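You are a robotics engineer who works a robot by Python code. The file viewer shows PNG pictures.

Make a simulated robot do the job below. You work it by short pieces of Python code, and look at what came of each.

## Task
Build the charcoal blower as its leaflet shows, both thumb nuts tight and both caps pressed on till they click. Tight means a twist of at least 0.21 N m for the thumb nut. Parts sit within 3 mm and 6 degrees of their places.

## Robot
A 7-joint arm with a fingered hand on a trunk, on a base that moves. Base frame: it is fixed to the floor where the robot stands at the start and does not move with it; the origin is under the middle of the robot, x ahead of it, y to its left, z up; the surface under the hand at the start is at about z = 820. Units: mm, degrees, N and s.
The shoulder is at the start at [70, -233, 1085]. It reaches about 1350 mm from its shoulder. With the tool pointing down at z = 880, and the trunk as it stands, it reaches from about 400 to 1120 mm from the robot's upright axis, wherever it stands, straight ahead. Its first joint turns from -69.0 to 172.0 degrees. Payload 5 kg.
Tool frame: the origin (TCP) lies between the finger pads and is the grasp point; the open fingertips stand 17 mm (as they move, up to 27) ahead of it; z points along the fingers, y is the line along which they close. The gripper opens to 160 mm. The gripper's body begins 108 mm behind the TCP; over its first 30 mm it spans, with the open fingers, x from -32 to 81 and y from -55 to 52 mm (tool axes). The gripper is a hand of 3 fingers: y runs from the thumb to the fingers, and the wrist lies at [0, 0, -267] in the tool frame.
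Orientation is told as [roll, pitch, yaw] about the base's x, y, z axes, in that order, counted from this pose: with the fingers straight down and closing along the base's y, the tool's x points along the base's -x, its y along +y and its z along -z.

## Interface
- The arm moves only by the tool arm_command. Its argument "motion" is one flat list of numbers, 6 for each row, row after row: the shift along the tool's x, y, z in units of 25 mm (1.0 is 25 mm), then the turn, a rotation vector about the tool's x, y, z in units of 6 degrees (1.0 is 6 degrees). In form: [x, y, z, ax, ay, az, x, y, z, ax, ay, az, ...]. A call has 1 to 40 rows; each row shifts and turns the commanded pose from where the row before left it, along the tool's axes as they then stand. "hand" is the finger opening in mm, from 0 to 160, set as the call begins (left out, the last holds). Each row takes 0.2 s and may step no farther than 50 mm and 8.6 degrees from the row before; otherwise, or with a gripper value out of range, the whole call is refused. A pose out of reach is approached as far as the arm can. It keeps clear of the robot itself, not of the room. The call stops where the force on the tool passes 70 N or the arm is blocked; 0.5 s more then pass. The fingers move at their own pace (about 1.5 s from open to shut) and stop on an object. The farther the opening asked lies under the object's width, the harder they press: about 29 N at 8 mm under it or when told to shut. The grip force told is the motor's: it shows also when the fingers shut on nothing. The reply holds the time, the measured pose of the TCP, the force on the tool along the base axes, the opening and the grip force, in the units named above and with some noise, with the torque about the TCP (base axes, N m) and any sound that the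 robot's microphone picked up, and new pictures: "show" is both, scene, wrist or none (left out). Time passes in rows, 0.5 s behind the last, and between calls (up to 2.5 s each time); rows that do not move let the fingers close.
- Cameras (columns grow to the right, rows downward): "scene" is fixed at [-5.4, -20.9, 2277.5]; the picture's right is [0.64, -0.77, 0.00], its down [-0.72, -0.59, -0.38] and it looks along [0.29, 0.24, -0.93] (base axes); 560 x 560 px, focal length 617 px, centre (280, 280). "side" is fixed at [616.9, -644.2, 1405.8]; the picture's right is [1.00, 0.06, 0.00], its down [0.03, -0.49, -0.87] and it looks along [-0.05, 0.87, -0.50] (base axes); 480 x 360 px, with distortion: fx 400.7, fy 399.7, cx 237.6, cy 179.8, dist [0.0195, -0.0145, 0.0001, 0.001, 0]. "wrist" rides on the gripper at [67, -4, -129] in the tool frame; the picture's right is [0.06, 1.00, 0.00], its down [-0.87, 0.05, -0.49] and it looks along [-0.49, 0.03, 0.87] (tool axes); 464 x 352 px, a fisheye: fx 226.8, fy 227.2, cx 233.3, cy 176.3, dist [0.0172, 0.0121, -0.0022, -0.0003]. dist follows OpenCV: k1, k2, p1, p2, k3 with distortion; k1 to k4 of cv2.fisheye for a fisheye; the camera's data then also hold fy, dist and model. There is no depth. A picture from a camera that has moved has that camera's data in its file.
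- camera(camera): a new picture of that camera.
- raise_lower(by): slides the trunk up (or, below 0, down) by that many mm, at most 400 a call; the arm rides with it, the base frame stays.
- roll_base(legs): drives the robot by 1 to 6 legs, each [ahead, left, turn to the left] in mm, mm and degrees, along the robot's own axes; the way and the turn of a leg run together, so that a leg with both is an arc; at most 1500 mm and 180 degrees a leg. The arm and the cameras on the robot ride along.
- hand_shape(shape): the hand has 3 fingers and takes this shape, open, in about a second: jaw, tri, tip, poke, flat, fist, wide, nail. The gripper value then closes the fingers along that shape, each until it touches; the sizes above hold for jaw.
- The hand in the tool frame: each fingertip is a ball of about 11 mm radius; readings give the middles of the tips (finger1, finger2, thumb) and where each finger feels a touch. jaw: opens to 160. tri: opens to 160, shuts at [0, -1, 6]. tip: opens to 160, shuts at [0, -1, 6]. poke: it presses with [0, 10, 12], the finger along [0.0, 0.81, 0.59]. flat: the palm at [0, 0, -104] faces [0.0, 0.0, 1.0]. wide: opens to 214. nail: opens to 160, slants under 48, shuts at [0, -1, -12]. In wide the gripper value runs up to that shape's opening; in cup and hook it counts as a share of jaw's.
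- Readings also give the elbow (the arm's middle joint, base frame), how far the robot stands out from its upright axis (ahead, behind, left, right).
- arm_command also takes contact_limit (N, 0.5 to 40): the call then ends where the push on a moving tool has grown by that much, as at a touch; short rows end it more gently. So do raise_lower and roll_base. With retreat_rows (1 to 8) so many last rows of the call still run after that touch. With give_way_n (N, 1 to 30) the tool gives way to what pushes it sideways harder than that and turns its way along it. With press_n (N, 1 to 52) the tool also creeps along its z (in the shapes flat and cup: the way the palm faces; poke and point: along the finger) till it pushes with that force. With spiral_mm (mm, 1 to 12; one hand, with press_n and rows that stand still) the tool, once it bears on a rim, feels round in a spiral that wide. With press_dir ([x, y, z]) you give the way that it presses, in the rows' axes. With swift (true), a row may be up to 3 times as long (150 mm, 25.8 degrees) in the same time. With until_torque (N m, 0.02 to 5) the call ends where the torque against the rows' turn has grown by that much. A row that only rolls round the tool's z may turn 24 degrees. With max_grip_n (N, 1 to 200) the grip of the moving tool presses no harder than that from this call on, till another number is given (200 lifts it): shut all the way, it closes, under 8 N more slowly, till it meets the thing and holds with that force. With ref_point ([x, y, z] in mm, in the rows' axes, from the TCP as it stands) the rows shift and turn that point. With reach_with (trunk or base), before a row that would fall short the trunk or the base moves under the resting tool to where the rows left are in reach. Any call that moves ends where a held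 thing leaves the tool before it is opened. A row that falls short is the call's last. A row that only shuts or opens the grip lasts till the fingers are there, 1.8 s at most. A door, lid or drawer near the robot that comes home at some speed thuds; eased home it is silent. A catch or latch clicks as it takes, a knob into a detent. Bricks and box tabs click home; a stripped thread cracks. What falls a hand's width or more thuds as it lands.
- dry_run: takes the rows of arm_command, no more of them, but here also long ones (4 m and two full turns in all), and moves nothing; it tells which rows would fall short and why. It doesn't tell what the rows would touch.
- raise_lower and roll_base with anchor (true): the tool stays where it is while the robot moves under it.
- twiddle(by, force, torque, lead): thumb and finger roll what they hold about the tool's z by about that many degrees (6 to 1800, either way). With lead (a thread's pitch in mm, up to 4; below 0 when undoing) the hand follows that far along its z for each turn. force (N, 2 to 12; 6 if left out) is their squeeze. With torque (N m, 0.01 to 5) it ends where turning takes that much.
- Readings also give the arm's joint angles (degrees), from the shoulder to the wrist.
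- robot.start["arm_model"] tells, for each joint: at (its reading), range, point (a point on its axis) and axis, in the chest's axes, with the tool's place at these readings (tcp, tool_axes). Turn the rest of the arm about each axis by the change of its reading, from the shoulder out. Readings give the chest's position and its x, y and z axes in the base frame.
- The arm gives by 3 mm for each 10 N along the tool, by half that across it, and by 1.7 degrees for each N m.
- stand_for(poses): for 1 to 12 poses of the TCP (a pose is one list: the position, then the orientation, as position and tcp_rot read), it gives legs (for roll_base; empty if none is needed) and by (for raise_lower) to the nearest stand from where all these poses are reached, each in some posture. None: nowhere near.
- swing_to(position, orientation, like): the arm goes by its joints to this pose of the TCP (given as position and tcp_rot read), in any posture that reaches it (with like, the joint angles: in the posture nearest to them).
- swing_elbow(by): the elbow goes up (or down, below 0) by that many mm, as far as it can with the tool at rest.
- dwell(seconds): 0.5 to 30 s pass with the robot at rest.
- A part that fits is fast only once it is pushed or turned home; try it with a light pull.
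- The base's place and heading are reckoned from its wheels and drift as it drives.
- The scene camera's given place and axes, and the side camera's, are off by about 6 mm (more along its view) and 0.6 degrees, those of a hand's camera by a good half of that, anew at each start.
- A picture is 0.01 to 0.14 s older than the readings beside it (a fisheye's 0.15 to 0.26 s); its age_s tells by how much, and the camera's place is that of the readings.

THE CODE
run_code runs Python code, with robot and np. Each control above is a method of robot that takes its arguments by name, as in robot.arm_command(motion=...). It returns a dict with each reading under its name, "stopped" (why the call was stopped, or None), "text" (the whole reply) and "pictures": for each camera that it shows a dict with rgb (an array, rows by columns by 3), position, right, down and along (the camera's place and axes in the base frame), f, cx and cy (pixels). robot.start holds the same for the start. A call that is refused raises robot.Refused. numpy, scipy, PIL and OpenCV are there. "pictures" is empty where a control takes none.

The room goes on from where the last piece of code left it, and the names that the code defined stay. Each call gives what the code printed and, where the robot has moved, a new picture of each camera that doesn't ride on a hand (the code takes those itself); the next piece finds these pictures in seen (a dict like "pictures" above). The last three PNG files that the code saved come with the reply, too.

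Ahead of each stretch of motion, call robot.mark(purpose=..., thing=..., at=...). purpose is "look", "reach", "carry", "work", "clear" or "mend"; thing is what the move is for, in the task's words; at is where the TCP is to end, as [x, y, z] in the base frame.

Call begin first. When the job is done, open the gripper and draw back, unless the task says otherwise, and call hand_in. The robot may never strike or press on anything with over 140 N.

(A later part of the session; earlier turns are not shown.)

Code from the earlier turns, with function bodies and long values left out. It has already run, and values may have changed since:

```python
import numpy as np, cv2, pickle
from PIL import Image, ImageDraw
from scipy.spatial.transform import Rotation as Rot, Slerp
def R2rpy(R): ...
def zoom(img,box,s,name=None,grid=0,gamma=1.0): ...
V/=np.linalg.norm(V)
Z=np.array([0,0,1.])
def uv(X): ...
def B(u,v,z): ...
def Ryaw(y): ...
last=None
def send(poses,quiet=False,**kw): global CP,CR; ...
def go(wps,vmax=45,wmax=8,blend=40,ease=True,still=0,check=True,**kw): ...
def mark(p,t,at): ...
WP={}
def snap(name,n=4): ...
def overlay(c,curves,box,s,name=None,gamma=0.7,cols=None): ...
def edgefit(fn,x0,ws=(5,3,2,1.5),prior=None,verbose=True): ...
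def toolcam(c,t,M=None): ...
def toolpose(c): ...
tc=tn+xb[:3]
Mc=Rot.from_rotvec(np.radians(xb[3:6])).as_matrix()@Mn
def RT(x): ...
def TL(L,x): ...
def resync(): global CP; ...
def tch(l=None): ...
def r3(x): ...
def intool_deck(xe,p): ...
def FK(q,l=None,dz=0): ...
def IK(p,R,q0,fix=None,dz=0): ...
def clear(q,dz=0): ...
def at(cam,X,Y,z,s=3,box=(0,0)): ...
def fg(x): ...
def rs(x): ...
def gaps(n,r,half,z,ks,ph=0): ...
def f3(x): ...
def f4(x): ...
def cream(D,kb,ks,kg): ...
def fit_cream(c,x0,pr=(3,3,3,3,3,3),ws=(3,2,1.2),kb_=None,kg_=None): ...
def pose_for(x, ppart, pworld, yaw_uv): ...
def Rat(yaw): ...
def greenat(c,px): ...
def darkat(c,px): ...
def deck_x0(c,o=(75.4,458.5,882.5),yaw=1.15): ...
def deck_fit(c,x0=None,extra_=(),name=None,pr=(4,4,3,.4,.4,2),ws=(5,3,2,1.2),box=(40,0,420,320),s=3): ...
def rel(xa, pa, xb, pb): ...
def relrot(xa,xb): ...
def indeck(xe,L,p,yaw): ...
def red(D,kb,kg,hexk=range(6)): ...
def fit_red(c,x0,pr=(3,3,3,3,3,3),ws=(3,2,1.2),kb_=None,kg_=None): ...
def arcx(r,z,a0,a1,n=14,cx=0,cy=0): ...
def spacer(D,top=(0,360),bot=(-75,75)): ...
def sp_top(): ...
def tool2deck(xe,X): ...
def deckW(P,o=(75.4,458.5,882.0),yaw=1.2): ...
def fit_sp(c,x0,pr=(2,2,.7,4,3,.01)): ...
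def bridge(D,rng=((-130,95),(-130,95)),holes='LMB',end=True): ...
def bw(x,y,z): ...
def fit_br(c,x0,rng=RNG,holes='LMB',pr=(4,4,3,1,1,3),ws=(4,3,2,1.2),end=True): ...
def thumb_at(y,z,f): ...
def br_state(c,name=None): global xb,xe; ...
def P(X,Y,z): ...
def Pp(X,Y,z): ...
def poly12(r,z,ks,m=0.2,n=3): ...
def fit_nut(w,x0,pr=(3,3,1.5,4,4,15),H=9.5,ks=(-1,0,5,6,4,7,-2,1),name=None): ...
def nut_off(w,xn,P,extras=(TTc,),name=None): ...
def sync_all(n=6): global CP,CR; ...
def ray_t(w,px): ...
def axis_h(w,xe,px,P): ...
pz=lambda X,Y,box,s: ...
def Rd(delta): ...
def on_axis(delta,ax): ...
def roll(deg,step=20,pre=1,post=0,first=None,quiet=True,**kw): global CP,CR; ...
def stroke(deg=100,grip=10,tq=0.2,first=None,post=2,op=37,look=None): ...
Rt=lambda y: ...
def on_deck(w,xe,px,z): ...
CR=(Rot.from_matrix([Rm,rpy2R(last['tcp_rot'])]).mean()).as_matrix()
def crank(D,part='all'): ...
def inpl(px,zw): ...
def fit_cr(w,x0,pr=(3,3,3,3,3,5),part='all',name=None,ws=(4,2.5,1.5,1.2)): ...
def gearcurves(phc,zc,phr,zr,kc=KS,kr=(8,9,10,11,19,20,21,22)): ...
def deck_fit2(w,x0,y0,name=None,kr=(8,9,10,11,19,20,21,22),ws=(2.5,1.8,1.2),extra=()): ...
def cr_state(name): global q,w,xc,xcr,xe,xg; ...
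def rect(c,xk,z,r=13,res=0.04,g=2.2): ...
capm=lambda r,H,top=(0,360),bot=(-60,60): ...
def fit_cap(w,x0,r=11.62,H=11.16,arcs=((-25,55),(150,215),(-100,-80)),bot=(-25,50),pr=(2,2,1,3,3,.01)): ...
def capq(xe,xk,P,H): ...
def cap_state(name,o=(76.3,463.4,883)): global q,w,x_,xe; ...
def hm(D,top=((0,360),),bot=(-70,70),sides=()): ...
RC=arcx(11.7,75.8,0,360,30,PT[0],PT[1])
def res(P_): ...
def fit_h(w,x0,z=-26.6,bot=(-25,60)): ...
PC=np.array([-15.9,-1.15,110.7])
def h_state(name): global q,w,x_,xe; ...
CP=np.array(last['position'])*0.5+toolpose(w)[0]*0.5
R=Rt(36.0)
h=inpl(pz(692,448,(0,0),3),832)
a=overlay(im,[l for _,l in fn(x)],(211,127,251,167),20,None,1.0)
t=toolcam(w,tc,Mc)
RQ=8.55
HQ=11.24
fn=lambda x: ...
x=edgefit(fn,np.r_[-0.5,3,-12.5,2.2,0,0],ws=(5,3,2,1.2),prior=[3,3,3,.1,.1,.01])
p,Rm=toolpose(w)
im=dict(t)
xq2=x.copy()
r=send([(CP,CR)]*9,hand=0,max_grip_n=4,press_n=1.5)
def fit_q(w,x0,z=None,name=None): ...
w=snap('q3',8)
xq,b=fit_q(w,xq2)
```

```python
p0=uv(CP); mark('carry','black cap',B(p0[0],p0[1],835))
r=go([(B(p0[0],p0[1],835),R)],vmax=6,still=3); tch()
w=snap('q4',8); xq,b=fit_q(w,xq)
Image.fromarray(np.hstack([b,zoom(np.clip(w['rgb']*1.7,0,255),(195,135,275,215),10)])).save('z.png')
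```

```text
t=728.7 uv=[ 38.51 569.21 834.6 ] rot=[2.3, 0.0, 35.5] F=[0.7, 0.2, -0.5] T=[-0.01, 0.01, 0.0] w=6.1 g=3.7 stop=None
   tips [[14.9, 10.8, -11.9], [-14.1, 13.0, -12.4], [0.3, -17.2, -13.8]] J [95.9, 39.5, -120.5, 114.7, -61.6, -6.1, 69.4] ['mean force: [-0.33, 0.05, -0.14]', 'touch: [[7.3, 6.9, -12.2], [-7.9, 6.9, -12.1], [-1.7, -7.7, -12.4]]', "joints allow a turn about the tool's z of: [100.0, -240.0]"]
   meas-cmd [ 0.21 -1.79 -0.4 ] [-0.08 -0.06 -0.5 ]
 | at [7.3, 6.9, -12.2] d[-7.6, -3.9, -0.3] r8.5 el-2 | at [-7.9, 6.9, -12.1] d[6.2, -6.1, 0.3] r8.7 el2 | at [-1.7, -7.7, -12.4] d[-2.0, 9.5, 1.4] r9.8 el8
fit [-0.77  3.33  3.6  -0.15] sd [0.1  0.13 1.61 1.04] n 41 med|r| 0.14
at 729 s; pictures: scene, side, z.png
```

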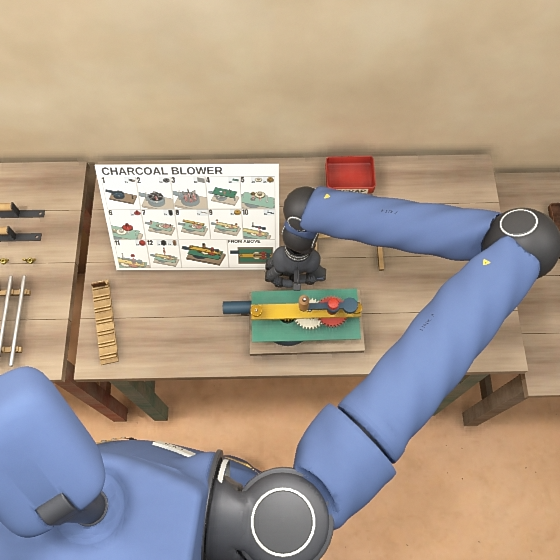

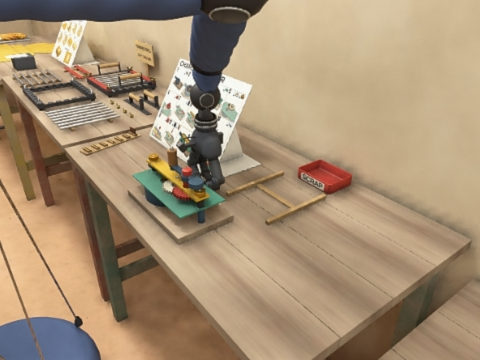

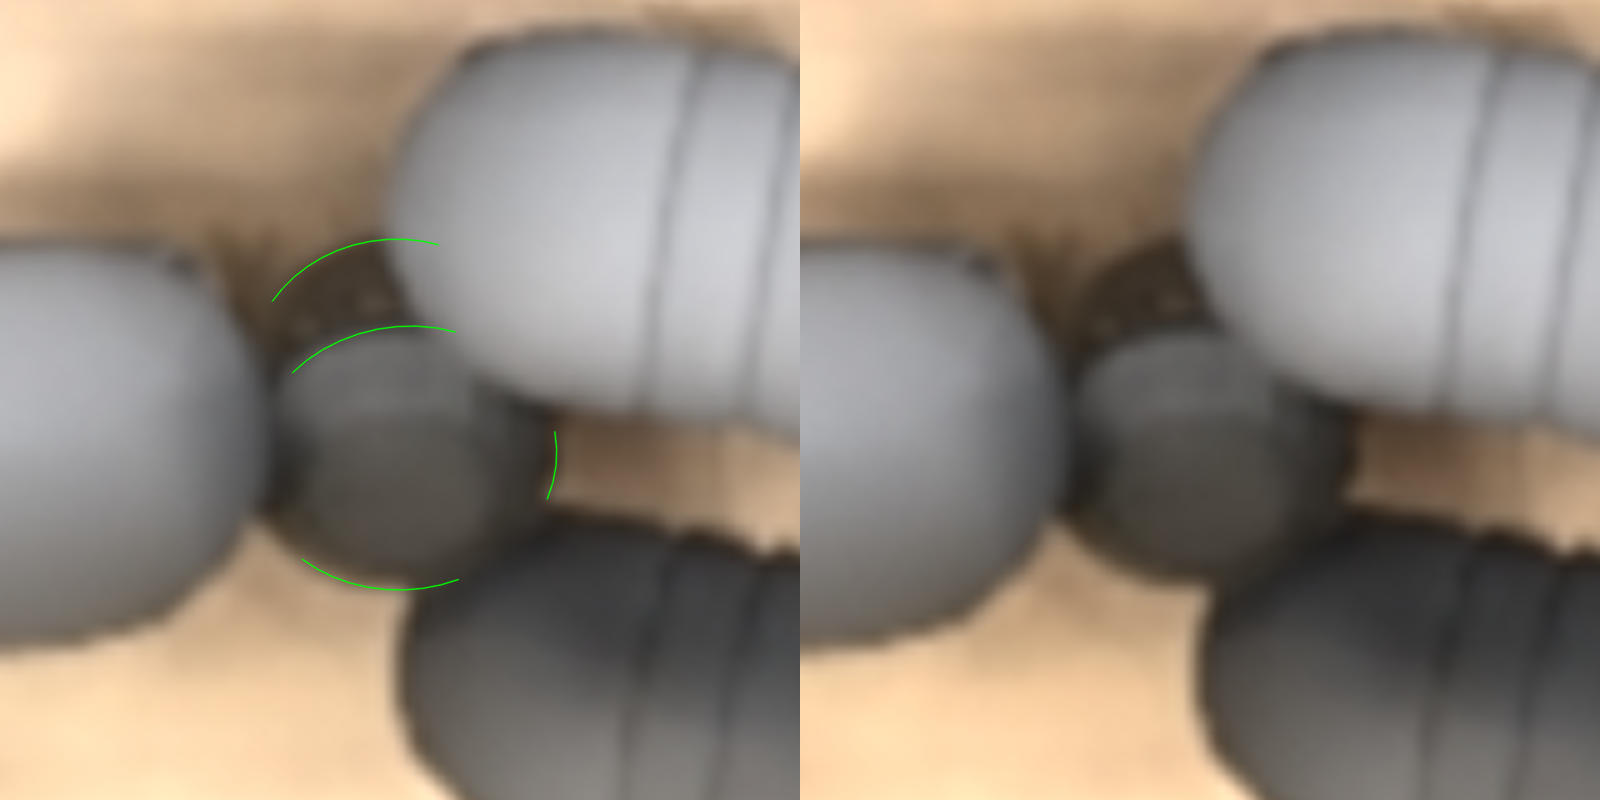

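```python
xq=np.array([-0.75,3.3,-11.9,2.8,0,0])
R=Ryaw(41.3)@Rot.from_rotvec(np.radians([-2.7,0,0])).as_matrix()
tg=B(63.5,461.5,1018)
mark('carry','black cap',tg)
r=go([(B(p0[0],p0[1],935),CR),(B(45,540,1020),R),(tg+Z*6+V*18,R),(tg,R)],vmax=30,blend=30,still=4); tch()
w=snap('q5',8)
xe=deck_fit(w,deck_x0(w,o=(76.3,461.5,882.5),yaw=1.9),[],'wr.png',pr=(5,5,4,.1,.1,3),ws=(8,5,3,2,1.2))
x_,b=fit_q(w,xq)
t=toolcam(w,tc,Mc); a=overlay(t,TL([arcx(2.9,PC[2],0,360,16,PC[0],PC[1]),arcx(11.4,100.3,0,360,30,PC[0],PC[1])],xe),(195,115,275,195),10,None,0.9)
Image.fromarray(np.hstack([a,b])).save('z.png'); print(capq(xe,xq,PC,HQ))
```

```text
t=731.8 uv=[  63.62  459.61 1017.8 ] rot=[2.3, 0.3, 40.8] F=[-0.5, -1.3, 0.2] T=[-0.01, 0.01, 0.0] w=5.4 g=3.8 stop=None
   tips [[15.4, 10.1, -11.2], [-14.1, 13.0, -12.4], [0.6, -16.6, -14.0]] J [111.8, 49.6, -115.6, 135.0, -72.2, 4.5, 74.8] ['mean force: [-0.33, -0.03, 0.04]', 'touch: [[6.6, 7.0, -12.7], [-7.6, 7.8, -11.6], [-1.6, -7.4, -13.8]]', "joints allow a turn about the tool's z of: [90.0, -240.0]"]
   meas-cmd [ 0.12 -1.89 -0.2 ] [-0.5  -0.04 -0.5 ]
 | at [6.6, 7.0, -12.7] d[-8.8, -3.1, -1.5] r9.4 el-9 | at [-7.6, 7.8, -11.6] d[6.5, -5.2, 0.8] r8.4 el5 | at [-1.6, -7.4, -13.8] d[-2.2, 9.2, 0.2] r9.5 el1
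fit [ -1.94 -16.2  133.99   2.13   2.11 -90.21] sd [0.05 0.14 0.19 0.1  0.1  0.04] n 90 med|r| 0.09
deck origin [ 73.3  463.76 883.39] yaw 2.10
fit [-1.04  3.35  3.76  2.78] sd [0.06 0.09 1.09 0.65] n 41 med|r| 0.12
[ 3.31  0.04 24.71]
at 732 s; pictures: scene, side, wr.png, z.png
```

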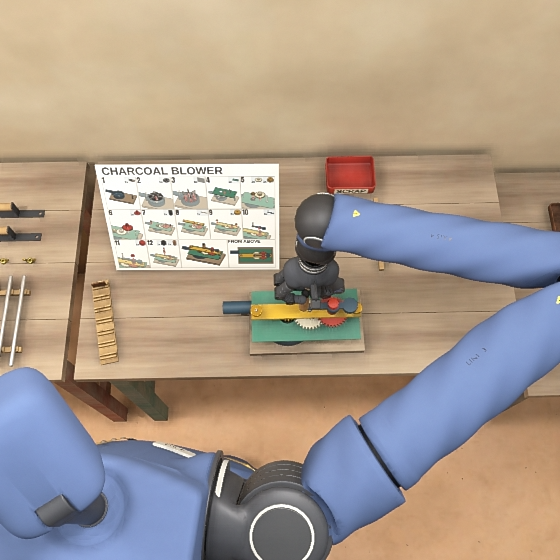

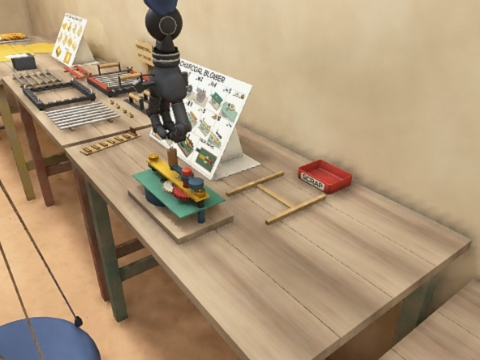

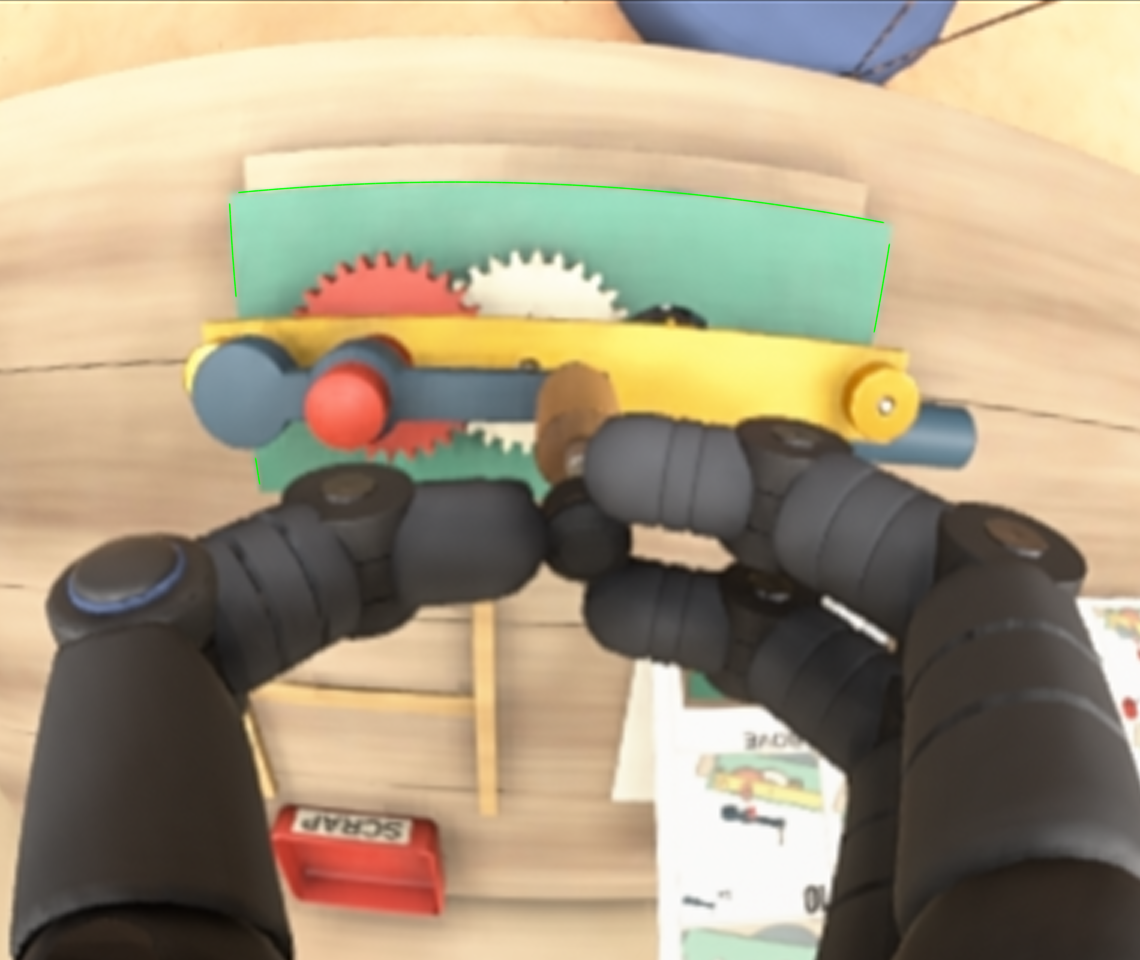

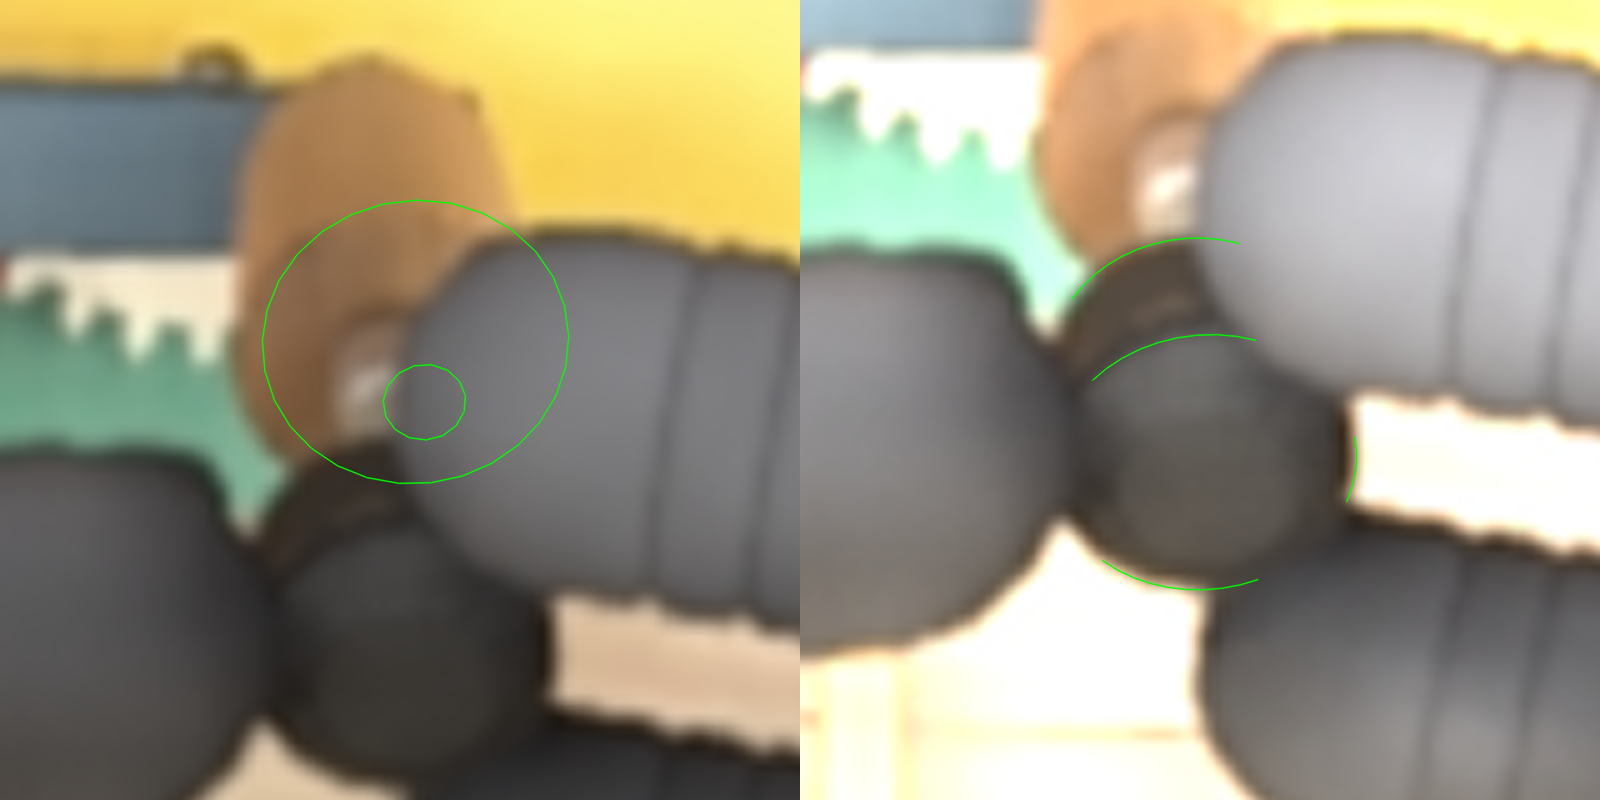

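```python
import inspect
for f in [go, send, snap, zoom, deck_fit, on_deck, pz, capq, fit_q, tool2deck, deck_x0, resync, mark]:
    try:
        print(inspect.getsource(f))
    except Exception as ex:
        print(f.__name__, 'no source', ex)
print(CP, uv(CP), CR, xe, xq, PC, HQ, RQ)
print(last['text'])
```

```text
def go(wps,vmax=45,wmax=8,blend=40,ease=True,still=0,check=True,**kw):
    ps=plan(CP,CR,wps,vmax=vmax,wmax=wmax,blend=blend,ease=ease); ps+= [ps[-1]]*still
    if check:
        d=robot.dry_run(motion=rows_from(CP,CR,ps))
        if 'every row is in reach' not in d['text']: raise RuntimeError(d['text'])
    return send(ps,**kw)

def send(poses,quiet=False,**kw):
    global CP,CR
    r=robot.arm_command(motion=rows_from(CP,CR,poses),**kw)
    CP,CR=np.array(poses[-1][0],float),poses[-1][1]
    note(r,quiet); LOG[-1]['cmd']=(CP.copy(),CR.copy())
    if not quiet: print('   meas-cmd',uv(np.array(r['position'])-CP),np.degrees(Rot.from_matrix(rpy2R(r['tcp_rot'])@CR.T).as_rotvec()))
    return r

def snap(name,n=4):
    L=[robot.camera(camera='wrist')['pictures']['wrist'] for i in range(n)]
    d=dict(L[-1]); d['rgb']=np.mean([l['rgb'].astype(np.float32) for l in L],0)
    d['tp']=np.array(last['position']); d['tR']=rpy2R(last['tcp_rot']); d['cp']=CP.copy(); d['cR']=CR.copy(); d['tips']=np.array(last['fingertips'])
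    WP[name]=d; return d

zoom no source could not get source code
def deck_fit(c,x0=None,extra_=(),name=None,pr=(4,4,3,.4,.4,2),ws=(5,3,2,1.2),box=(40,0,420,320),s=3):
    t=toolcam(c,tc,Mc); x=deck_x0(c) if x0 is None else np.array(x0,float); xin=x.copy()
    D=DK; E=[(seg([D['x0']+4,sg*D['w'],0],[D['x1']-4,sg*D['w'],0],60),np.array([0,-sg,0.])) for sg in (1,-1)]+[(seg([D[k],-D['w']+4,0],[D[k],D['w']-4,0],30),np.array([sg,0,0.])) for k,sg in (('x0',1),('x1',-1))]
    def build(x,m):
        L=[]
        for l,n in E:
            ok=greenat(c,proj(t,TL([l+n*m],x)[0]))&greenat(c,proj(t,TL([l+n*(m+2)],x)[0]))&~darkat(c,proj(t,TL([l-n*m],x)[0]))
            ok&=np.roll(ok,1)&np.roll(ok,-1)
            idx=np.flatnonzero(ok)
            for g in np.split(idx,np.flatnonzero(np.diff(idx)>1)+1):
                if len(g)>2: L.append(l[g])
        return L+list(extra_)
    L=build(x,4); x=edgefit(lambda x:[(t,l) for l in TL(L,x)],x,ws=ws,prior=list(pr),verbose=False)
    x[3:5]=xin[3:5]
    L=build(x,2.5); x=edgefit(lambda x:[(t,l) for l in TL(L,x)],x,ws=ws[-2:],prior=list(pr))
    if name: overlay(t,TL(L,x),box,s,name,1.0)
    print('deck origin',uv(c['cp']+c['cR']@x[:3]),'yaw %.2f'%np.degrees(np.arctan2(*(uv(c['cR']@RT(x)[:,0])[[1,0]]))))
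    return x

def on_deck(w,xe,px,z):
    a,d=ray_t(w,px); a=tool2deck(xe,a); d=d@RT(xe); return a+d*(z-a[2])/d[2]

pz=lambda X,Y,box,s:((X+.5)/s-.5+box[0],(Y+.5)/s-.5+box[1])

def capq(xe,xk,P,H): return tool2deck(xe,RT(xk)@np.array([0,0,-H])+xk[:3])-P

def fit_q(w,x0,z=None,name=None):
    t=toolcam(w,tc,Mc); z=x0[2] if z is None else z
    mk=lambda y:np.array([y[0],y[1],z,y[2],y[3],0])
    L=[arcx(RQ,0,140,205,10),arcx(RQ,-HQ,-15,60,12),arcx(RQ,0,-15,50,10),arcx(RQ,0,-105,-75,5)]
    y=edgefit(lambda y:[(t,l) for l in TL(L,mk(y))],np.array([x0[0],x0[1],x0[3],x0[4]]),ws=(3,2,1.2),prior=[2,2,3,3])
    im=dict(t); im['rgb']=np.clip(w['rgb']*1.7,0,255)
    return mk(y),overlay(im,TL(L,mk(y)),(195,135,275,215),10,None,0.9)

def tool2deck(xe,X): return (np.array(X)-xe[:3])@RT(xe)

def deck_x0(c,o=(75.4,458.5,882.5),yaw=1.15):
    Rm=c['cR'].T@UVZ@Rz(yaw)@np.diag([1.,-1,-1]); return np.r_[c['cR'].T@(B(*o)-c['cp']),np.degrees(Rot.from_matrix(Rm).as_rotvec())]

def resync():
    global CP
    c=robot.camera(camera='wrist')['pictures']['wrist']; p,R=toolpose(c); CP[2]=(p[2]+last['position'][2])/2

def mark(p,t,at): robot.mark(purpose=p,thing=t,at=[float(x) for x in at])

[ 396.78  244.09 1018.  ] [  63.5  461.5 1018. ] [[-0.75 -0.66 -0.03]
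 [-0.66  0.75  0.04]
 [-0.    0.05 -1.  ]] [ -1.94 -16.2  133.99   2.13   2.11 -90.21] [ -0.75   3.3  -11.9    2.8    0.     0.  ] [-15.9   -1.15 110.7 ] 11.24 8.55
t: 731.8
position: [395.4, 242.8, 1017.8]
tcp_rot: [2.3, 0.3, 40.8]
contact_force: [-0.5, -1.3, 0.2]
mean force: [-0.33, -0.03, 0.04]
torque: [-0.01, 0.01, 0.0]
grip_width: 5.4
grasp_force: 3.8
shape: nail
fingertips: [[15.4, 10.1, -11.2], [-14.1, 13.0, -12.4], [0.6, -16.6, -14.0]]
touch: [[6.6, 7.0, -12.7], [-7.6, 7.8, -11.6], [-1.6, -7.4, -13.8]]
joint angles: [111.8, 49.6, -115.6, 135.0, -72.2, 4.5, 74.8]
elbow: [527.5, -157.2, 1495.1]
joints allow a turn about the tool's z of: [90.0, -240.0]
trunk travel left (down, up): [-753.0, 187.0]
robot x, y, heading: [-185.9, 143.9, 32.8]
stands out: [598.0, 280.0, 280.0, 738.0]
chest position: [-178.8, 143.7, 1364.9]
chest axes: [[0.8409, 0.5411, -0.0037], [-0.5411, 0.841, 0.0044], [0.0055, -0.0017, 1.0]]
at 732 s; pictures: none, as the robot has not moved
```

```python
w=WP['q5']
t=toolcam(w,tc,Mc)
im=dict(t); im['rgb']=np.clip(w['rgb']*1.5,0,255)
box=(195,115,275,215)
L=TL([arcx(4,110.7,0,360,30)+np.array([PC[0],PC[1],0])],xe)+TL([arcx(RQ,0,0,360,40),arcx(RQ,-HQ,0,360,40)],xq)
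overlay(im,L,box,10,'a.png',0.6)
print(on_deck(w,xe,pz(388,400,(195,115),10),110.7))
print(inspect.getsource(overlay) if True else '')
```

```text
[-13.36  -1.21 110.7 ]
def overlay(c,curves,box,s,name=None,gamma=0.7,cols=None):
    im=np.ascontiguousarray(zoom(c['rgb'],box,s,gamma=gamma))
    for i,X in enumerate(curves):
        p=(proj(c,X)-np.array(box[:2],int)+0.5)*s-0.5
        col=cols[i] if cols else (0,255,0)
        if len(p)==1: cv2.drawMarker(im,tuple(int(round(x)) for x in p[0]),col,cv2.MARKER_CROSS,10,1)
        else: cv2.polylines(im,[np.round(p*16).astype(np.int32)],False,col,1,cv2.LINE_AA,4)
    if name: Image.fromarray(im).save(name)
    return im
at 732 s; pictures: a.png
```

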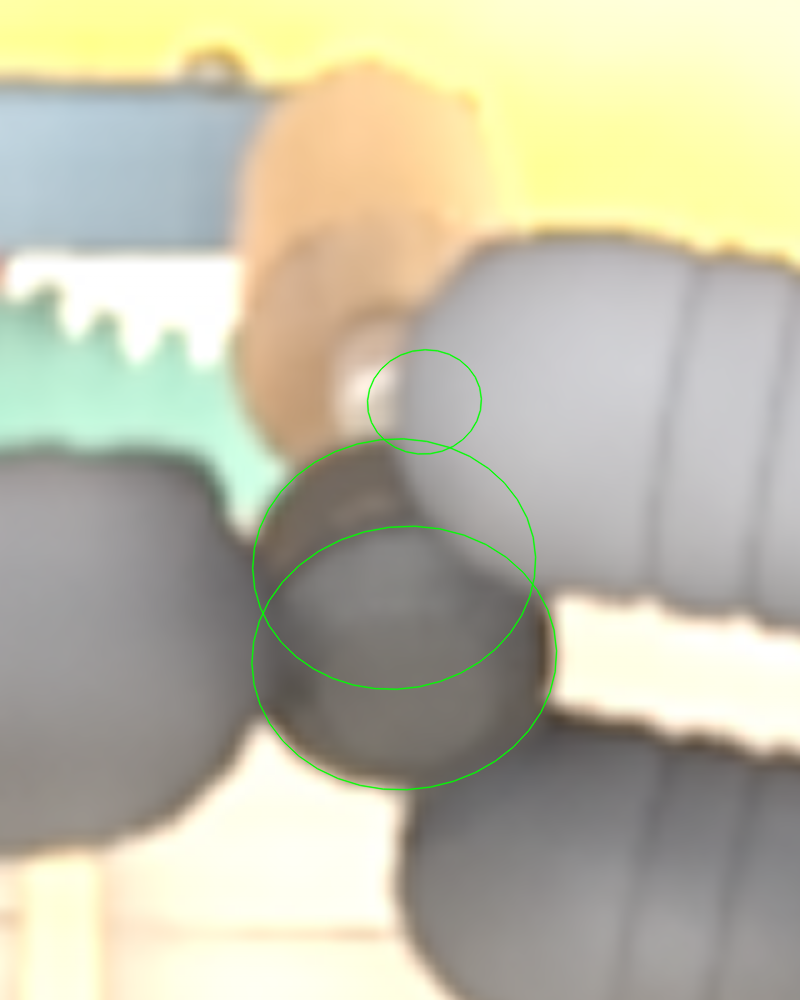

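```python
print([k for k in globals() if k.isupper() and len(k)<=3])
for k in ['RH','HH','RP','HP']:
    if k in globals(): print(k,globals()[k])
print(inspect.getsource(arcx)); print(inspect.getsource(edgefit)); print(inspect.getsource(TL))
print(list(WP.keys())[-20:])
Image.fromarray(zoom(w['rgb'],(100,20,400,300),3,gamma=0.8)).save('b.png')
```

```text
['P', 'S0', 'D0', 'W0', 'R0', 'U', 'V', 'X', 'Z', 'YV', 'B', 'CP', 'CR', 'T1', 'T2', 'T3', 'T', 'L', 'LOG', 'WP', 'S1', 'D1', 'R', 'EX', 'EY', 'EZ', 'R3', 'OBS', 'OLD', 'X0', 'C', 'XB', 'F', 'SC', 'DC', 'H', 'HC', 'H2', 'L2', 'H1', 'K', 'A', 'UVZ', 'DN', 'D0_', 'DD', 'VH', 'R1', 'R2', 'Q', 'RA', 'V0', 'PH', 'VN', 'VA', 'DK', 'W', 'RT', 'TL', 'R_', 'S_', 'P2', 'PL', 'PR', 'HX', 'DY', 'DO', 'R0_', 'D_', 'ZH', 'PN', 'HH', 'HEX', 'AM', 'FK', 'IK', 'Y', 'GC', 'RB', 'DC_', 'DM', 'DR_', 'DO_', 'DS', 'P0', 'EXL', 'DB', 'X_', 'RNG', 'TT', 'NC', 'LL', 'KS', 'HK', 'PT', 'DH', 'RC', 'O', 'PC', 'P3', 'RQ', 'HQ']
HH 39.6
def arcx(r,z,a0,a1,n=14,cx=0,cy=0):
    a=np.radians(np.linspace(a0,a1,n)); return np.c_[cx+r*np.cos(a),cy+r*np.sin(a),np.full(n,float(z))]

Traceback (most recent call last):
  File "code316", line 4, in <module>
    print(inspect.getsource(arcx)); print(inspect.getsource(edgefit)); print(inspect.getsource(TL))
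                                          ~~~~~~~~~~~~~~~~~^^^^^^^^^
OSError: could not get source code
at 732 s; pictures: none, as the robot has not moved
```

```python
print(list(WP.keys())[-20:])
Image.fromarray(zoom(w['rgb'],(100,20,400,300),3,gamma=0.8)).save('b.png')
# handle overlay with new PC
PCn=np.array([-13.4,-1.2,110.7])
for rh in (10.,):
    L=TL([arcx(4,110.7,0,360,30,PCn[0],PCn[1]),arcx(rh,100.5,0,360,40,PCn[0],PCn[1]),arcx(rh,65,0,360,40,PCn[0],PCn[1])],xe)
im=dict(t); im['rgb']=np.clip(w['rgb']*1.2,0,255)
overlay(im,L,(195,105,275,185),10,'a.png',0.9)
print(xe, RT(xe))
```

```text
['k3a', 'k3', 'k4', 'k5', 'k6', 'k7', 'k8', 'k9', 'k10', 'w1', 'w2', 'w3', 'w4', 'w5', 'w6', 'q1', 'q2', 'q3', 'q4', 'q5']
[ -1.94 -16.2  133.99   2.13   2.11 -90.21] [[-0.   -1.    0.  ]
 [-1.    0.    0.05]
 [-0.05 -0.   -1.  ]]
at 732 s; pictures: b.png, a.png
```

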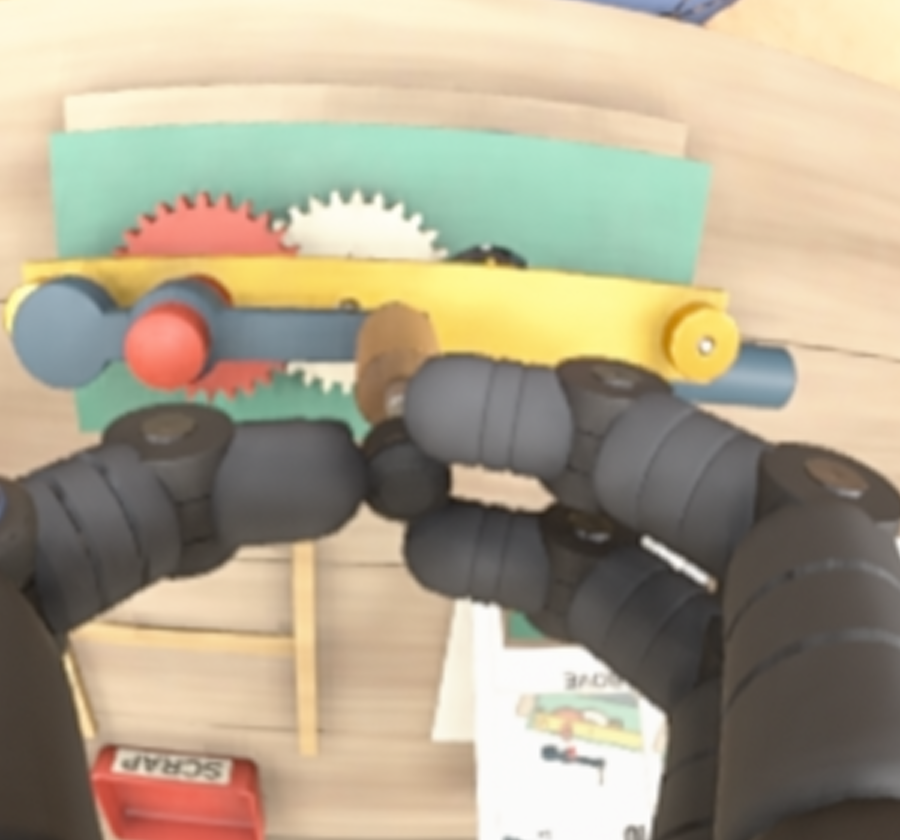

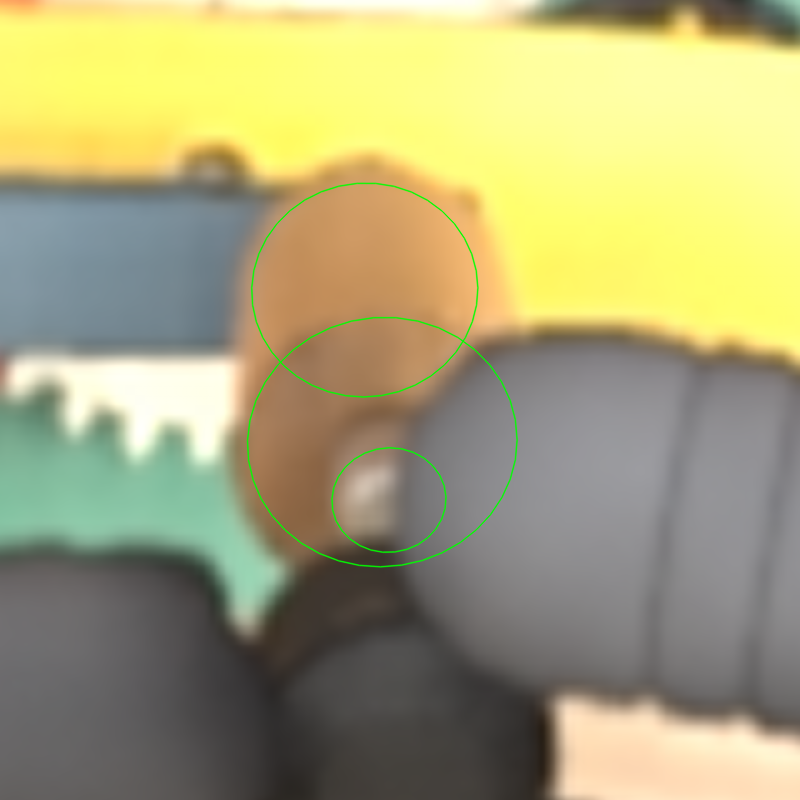

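```python
PC=np.array([-13.35,-1.2,110.7]); print(capq(xe,xq,PC,HQ))
p=B(62.7,461.4,996.3)
mark('carry','black cap',p)
r=go([(p,R)],vmax=8,still=3,contact_limit=3)
w=snap('q6')
xe6=deck_fit(w,deck_x0(w,o=(73.3,463.8,883.4),yaw=2.1),[RC],'b.png')
xq6,im=fit_q(w,xq); print(xq6, capq(xe6,xq6,PC,HQ))
t=toolcam(w,tc,Mc); im=dict(t); im['rgb']=np.clip(w['rgb']*1.3,0,255)
L=TL([arcx(4,110.7,0,360,30,PC[0],PC[1]),arcx(11,100.5,0,360,40,PC[0],PC[1]),arcx(11,60.9,0,360,40,PC[0],PC[1])],xe6)+TL([arcx(RQ,0,0,360,40),arcx(RQ,-HQ,0,360,40)],xq6)
overlay(im,L,(195,115,275,205),10,'a.png',0.8,cols=[(0,255,0)]*3+[(255,0,255)]*2)
```

```text
[ 0.76  0.09 24.71]
t=733.6 uv=[ 62.   460.17 997.  ] rot=[2.3, 0.3, 40.8] F=[0.2, 0.0, -0.4] T=[-0.02, 0.04, 0.02] w=5.1 g=3.8 stop=None
   tips [[15.4, 10.1, -11.2], [-14.1, 13.0, -12.4], [-0.4, -16.4, -12.7]] J [109.6, 49.3, -116.1, 134.5, -71.5, 2.2, 74.3] ['mean force: [0.1, -0.12, 0.06]', 'touch: [[6.6, 7.3, -12.0], [-7.7, 8.2, -11.9], [-0.8, -7.2, -13.4]]', "joints allow a turn about the tool's z of: [100.0, -240.0]"]
   meas-cmd [-0.7  -1.23  0.7 ] [-0.5  -0.04 -0.5 ]
fit [ -1.34 -16.7  112.92   2.     1.84 -90.18] sd [0.05 0.08 0.18 0.11 0.1  0.04] n 118 med|r| 0.10
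deck origin [ 74.01 463.11 882.72] yaw 2.06
fit [-0.74  3.27  1.5   1.7 ] sd [0.06 0.08 1.07 0.68] n 38 med|r| 0.11
[ -0.74   3.27 -11.9    1.5    1.7    0.  ] [-1.47  0.52  3.63]
at 734 s; pictures: scene, side, b.png, a.png
```

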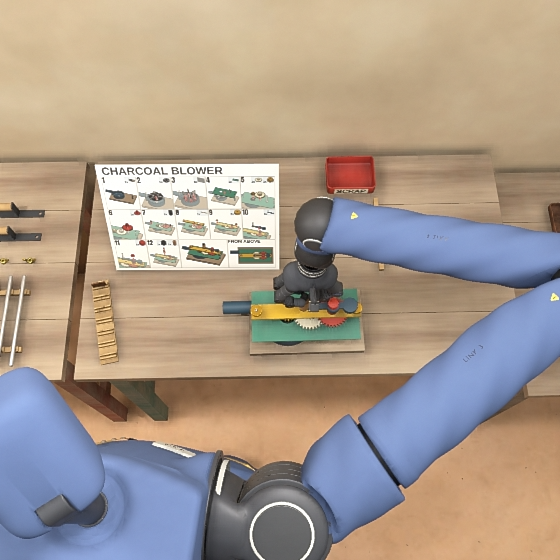

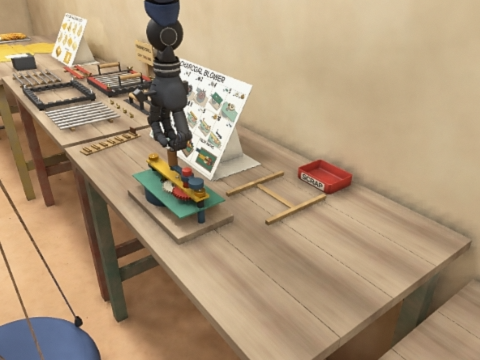

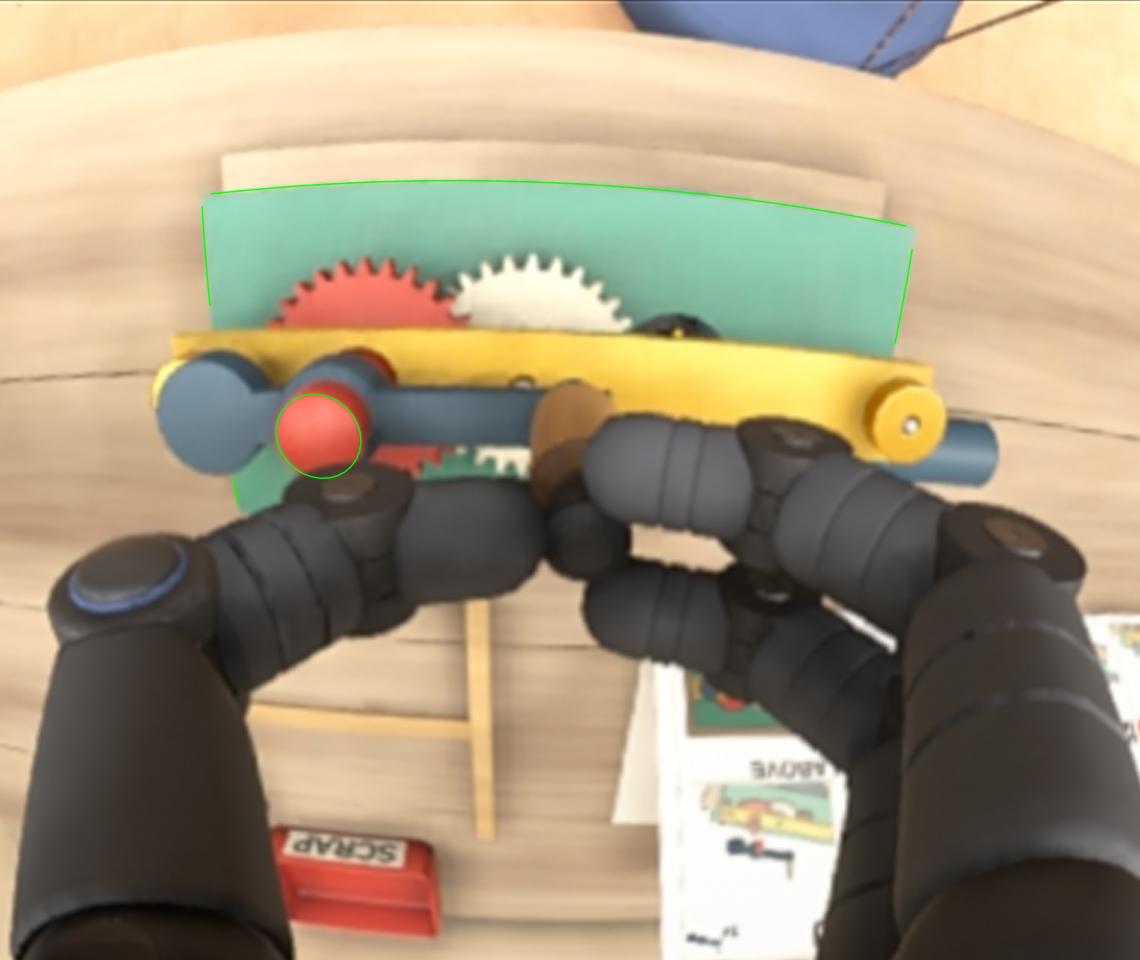

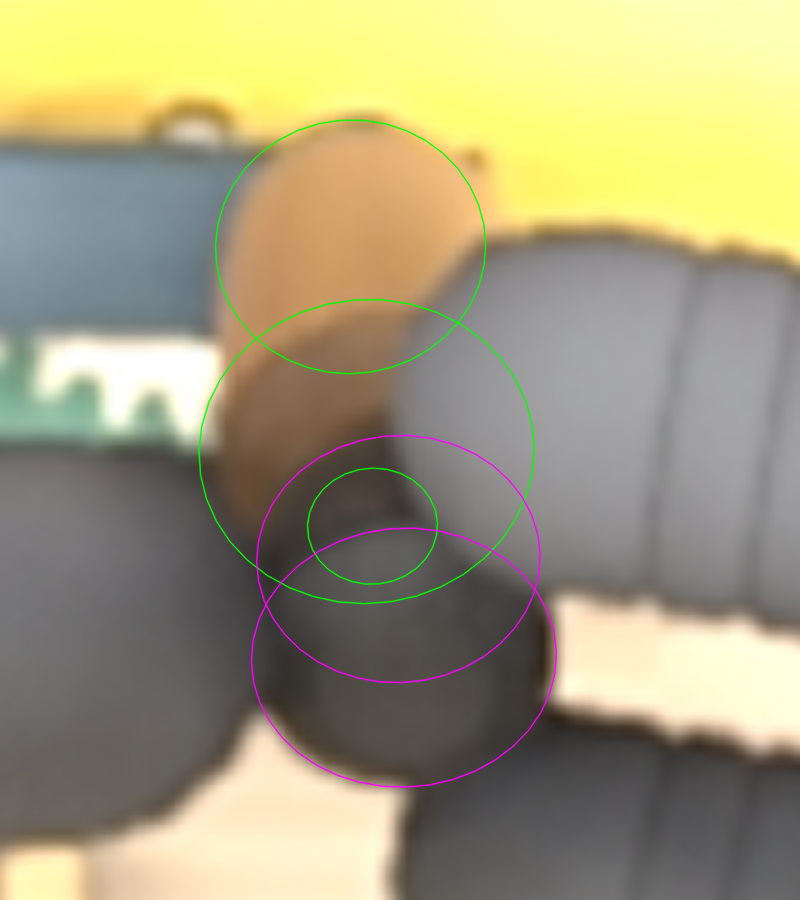

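```python
p=B(62.7,461.2,985.5)
mark('carry','black cap',p)
r=go([(p,R)],vmax=1.6,ease=False,contact_limit=3)
print(r['text'])
w=snap('q7')
xe7=deck_fit(w,deck_x0(w,o=(74,463.1,882.7),yaw=2.06),[RC],None)
xq7,im=fit_q(w,xq6); print(xq7, capq(xe7,xq7,PC,HQ))
t=toolcam(w,tc,Mc); im=dict(t); im['rgb']=np.clip(w['rgb']*1.3,0,255)
L=TL([arcx(4,110.7,0,360,30,PC[0],PC[1]),arcx(11,100.5,0,360,40,PC[0],PC[1]),arcx(11,60.9,0,360,40,PC[0],PC[1])],xe7)+TL([arcx(RQ,0,0,360,40),arcx(RQ,-HQ,0,360,40)],xq7)
overlay(im,L,(195,115,275,205),10,'a.png',0.8,cols=[(0,255,0)]*3+[(255,0,255)]*2)
```

```text
t=735.4 uv=[ 61.21 460.3  985.8 ] rot=[2.3, 0.3, 40.8] F=[-1.5, 0.8, 1.3] T=[0.02, 0.01, 0.03] w=5.0 g=3.7 stop=None
   tips [[15.4, 10.1, -11.2], [-14.1, 13.0, -12.4], [-0.4, -16.4, -12.7]] J [109.6, 49.0, -117.3, 134.3, -70.5, 1.5, 74.2] ['touch: [[6.3, 7.1, -11.4], [-8.2, 7.8, -12.4], [-0.9, -7.1, -12.4]]', "joints allow a turn about the tool's z of: [100.0, -240.0]"]
   meas-cmd [-1.49 -0.9   0.3 ] [-0.5  -0.04 -0.5 ]
t: 735.4
position: [394.4, 245.1, 985.8]
tcp_rot: [2.3, 0.3, 40.8]
contact_force: [-1.5, 0.8, 1.3]
torque: [0.02, 0.01, 0.03]
grip_width: 5.0
grasp_force: 3.7
shape: nail
fingertips: [[15.4, 10.1, -11.2], [-14.1, 13.0, -12.4], [-0.4, -16.4, -12.7]]
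touch: [[6.3, 7.1, -11.4], [-8.2, 7.8, -12.4], [-0.9, -7.1, -12.4]]
joint angles: [109.6, 49.0, -117.3, 134.3, -70.5, 1.5, 74.2]
elbow: [530.2, -150.0, 1476.8]
joints allow a turn about the tool's z of: [100.0, -240.0]
trunk travel left (down, up): [-753.0, 187.0]
robot x, y, heading: [-185.9, 143.9, 32.8]
stands out: [601.0, 280.0, 280.0, 735.0]
chest position: [-179.5, 143.5, 1361.5]
chest axes: [[0.8409, 0.5412, -0.0038], [-0.5412, 0.8409, 0.0043], [0.0055, -0.0015, 1.0]]
fit [ -1.18 -16.53 103.63   1.97   1.9  -90.21] sd [0.05 0.08 0.17 0.1  0.09 0.04] n 116 med|r| 0.11
deck origin [ 74.28 462.76 881.2 ] yaw 2.09
fit [-0.81  3.24  1.06  1.36] sd [0.06 0.08 1.02 0.64] n 40 med|r| 0.14
[ -0.81   3.24 -11.9    1.06   1.36   0.  ] [-1.71  0.7  -5.66]
at 735 s; pictures: scene, side, a.png
```

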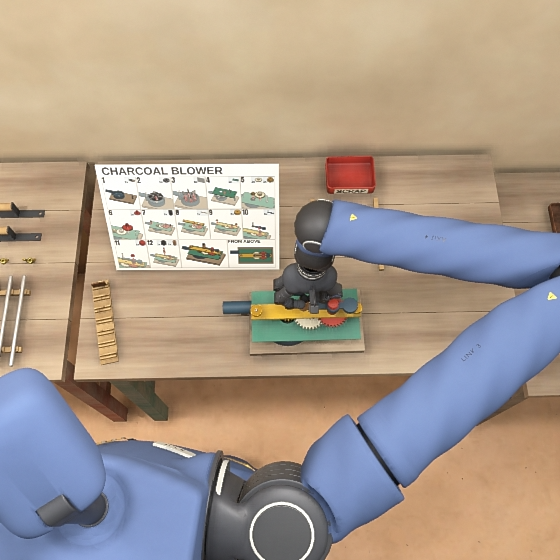

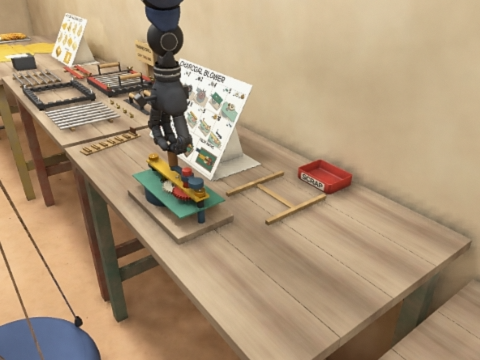

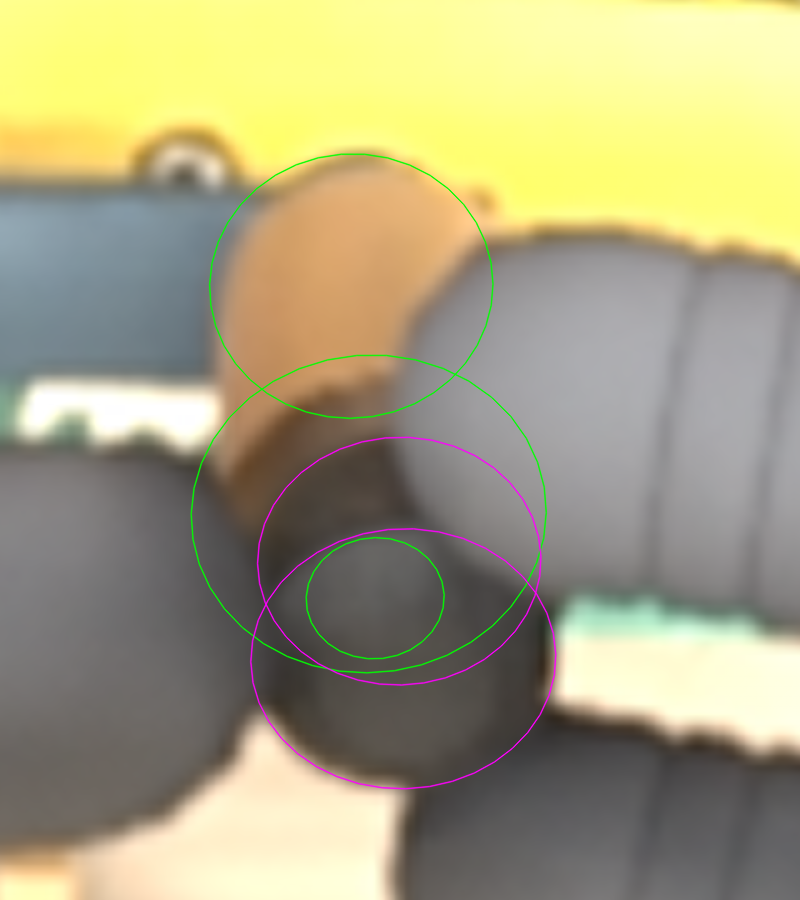

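```python
p=CP-Z*3
mark('work','black cap',p)
r=send([(CP,CR)]*3,hand=0,max_grip_n=11); print(r.get('heard'))
r=send([(CP,CR)]*7,press_n=12,press_dir=[float(x) for x in CR.T@(-Z)])
print(r['text']); print(r.get('heard'))
resync(); print(uv(CP))
w=snap('q8')
xe8=deck_fit(w,deck_x0(w,o=(74,463.1,882.2),yaw=2.06),[RC],None)
xq8,im=fit_q(w,xq7); print(xq8, capq(xe8,xq8,PC,HQ))
t=toolcam(w,tc,Mc); im=dict(t); im['rgb']=np.clip(w['rgb']*1.3,0,255)
L=TL([arcx(4,110.7,0,360,30,PC[0],PC[1]),arcx(11,100.5,0,360,40,PC[0],PC[1]),arcx(11,60.9,0,360,40,PC[0],PC[1])],xe8)+TL([arcx(RQ,0,0,360,40),arcx(RQ,-HQ,0,360,40)],xq8)
overlay(im,L,(195,115,275,205),10,'a.png',0.8,cols=[(0,255,0)]*3+[(255,0,255)]*2)
```

```text
t=736.2 uv=[ 61.3 460.1 985.5] rot=[2.3, 0.3, 40.8] F=[0.2, 0.4, -0.3] T=[-0.01, 0.0, 0.0] w=4.2 g=11.2 stop=None
   tips [[14.7, 9.7, -12.1], [-14.7, 12.5, -12.0], [0.4, -15.9, -13.4]] J [109.6, 49.0, -117.3, 134.3, -70.5, 1.4, 74.2] ['mean force: [-0.54, 0.14, 0.83]', 'touch: [[6.7, 5.9, -12.0], [-8.0, 7.6, -12.0], [-0.7, -6.3, -12.8]]', "joints allow a turn about the tool's z of: [100.0, -240.0]"]
   meas-cmd [-1.4 -1.1  0. ] [-0.5  -0.04 -0.5 ]
None
t=738.1 uv=[ 59.87 458.68 980.  ] rot=[2.4, 0.2, 41.1] F=[-5.0, 4.6, 11.0] T=[-0.06, -0.03, 0.04] w=4.7 g=11.3 stop=None
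   tips [[15.0, 10.0, -12.2], [-14.7, 12.5, -12.0], [-0.2, -15.1, -15.2]] J [108.8, 48.9, -117.4, 134.1, -70.2, 0.7, 74.1] ['mean force: [-3.11, 3.45, 7.25]', 'touch: [[8.7, 6.4, -12.4], [-9.4, 8.2, -10.5], [-1.3, -6.7, -11.9]]', "joints allow a turn about the tool's z of: [100.0, -240.0]", 'heard: snap']
   meas-cmd [-2.83 -2.52 -5.5 ] [-0.36 -0.05 -0.2 ]
t: 738.1
position: [392.3, 245.1, 980.0]
tcp_rot: [2.4, 0.2, 41.1]
contact_force: [-5.0, 4.6, 11.0]
mean force: [-3.11, 3.45, 7.25]
torque: [-0.06, -0.03, 0.04]
grip_width: 4.7
grasp_force: 11.3
shape: nail
fingertips: [[15.0, 10.0, -12.2], [-14.7, 12.5, -12.0], [-0.2, -15.1, -15.2]]
touch: [[8.7, 6.4, -12.4], [-9.4, 8.2, -10.5], [-1.3, -6.7, -11.9]]
joint angles: [108.8, 48.9, -117.4, 134.1, -70.2, 0.7, 74.1]
elbow: [537.1, -143.2, 1470.6]
joints allow a turn about the tool's z of: [100.0, -240.0]
trunk travel left (down, up): [-753.0, 187.0]
robot x, y, heading: [-185.9, 144.0, 32.8]
stands out: [601.0, 280.0, 280.0, 732.0]
chest position: [-180.1, 143.6, 1361.6]
chest axes: [[0.8409, 0.5413, -0.0031], [-0.5412, 0.8409, 0.0034], [0.0045, -0.0012, 1.0]]
heard: snap
snap
[ 62.7  461.2  979.92]
fit [ -1.44 -17.78  96.7    2.01   1.73 -90.2 ] sd [0.05 0.08 0.16 0.11 0.08 0.04] n 120 med|r| 0.11
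deck origin [ 75.86 463.07 882.49] yaw 2.07
fit [-1.93  4.63  5.59  1.21] sd [0.09 0.14 1.57 0.97] n 39 med|r| 0.23
[ -1.93   4.63 -11.9    5.59   1.21   0.  ] [ -3.9    1.82 -12.49]
at 738 s; pictures: scene, side, a.png
```

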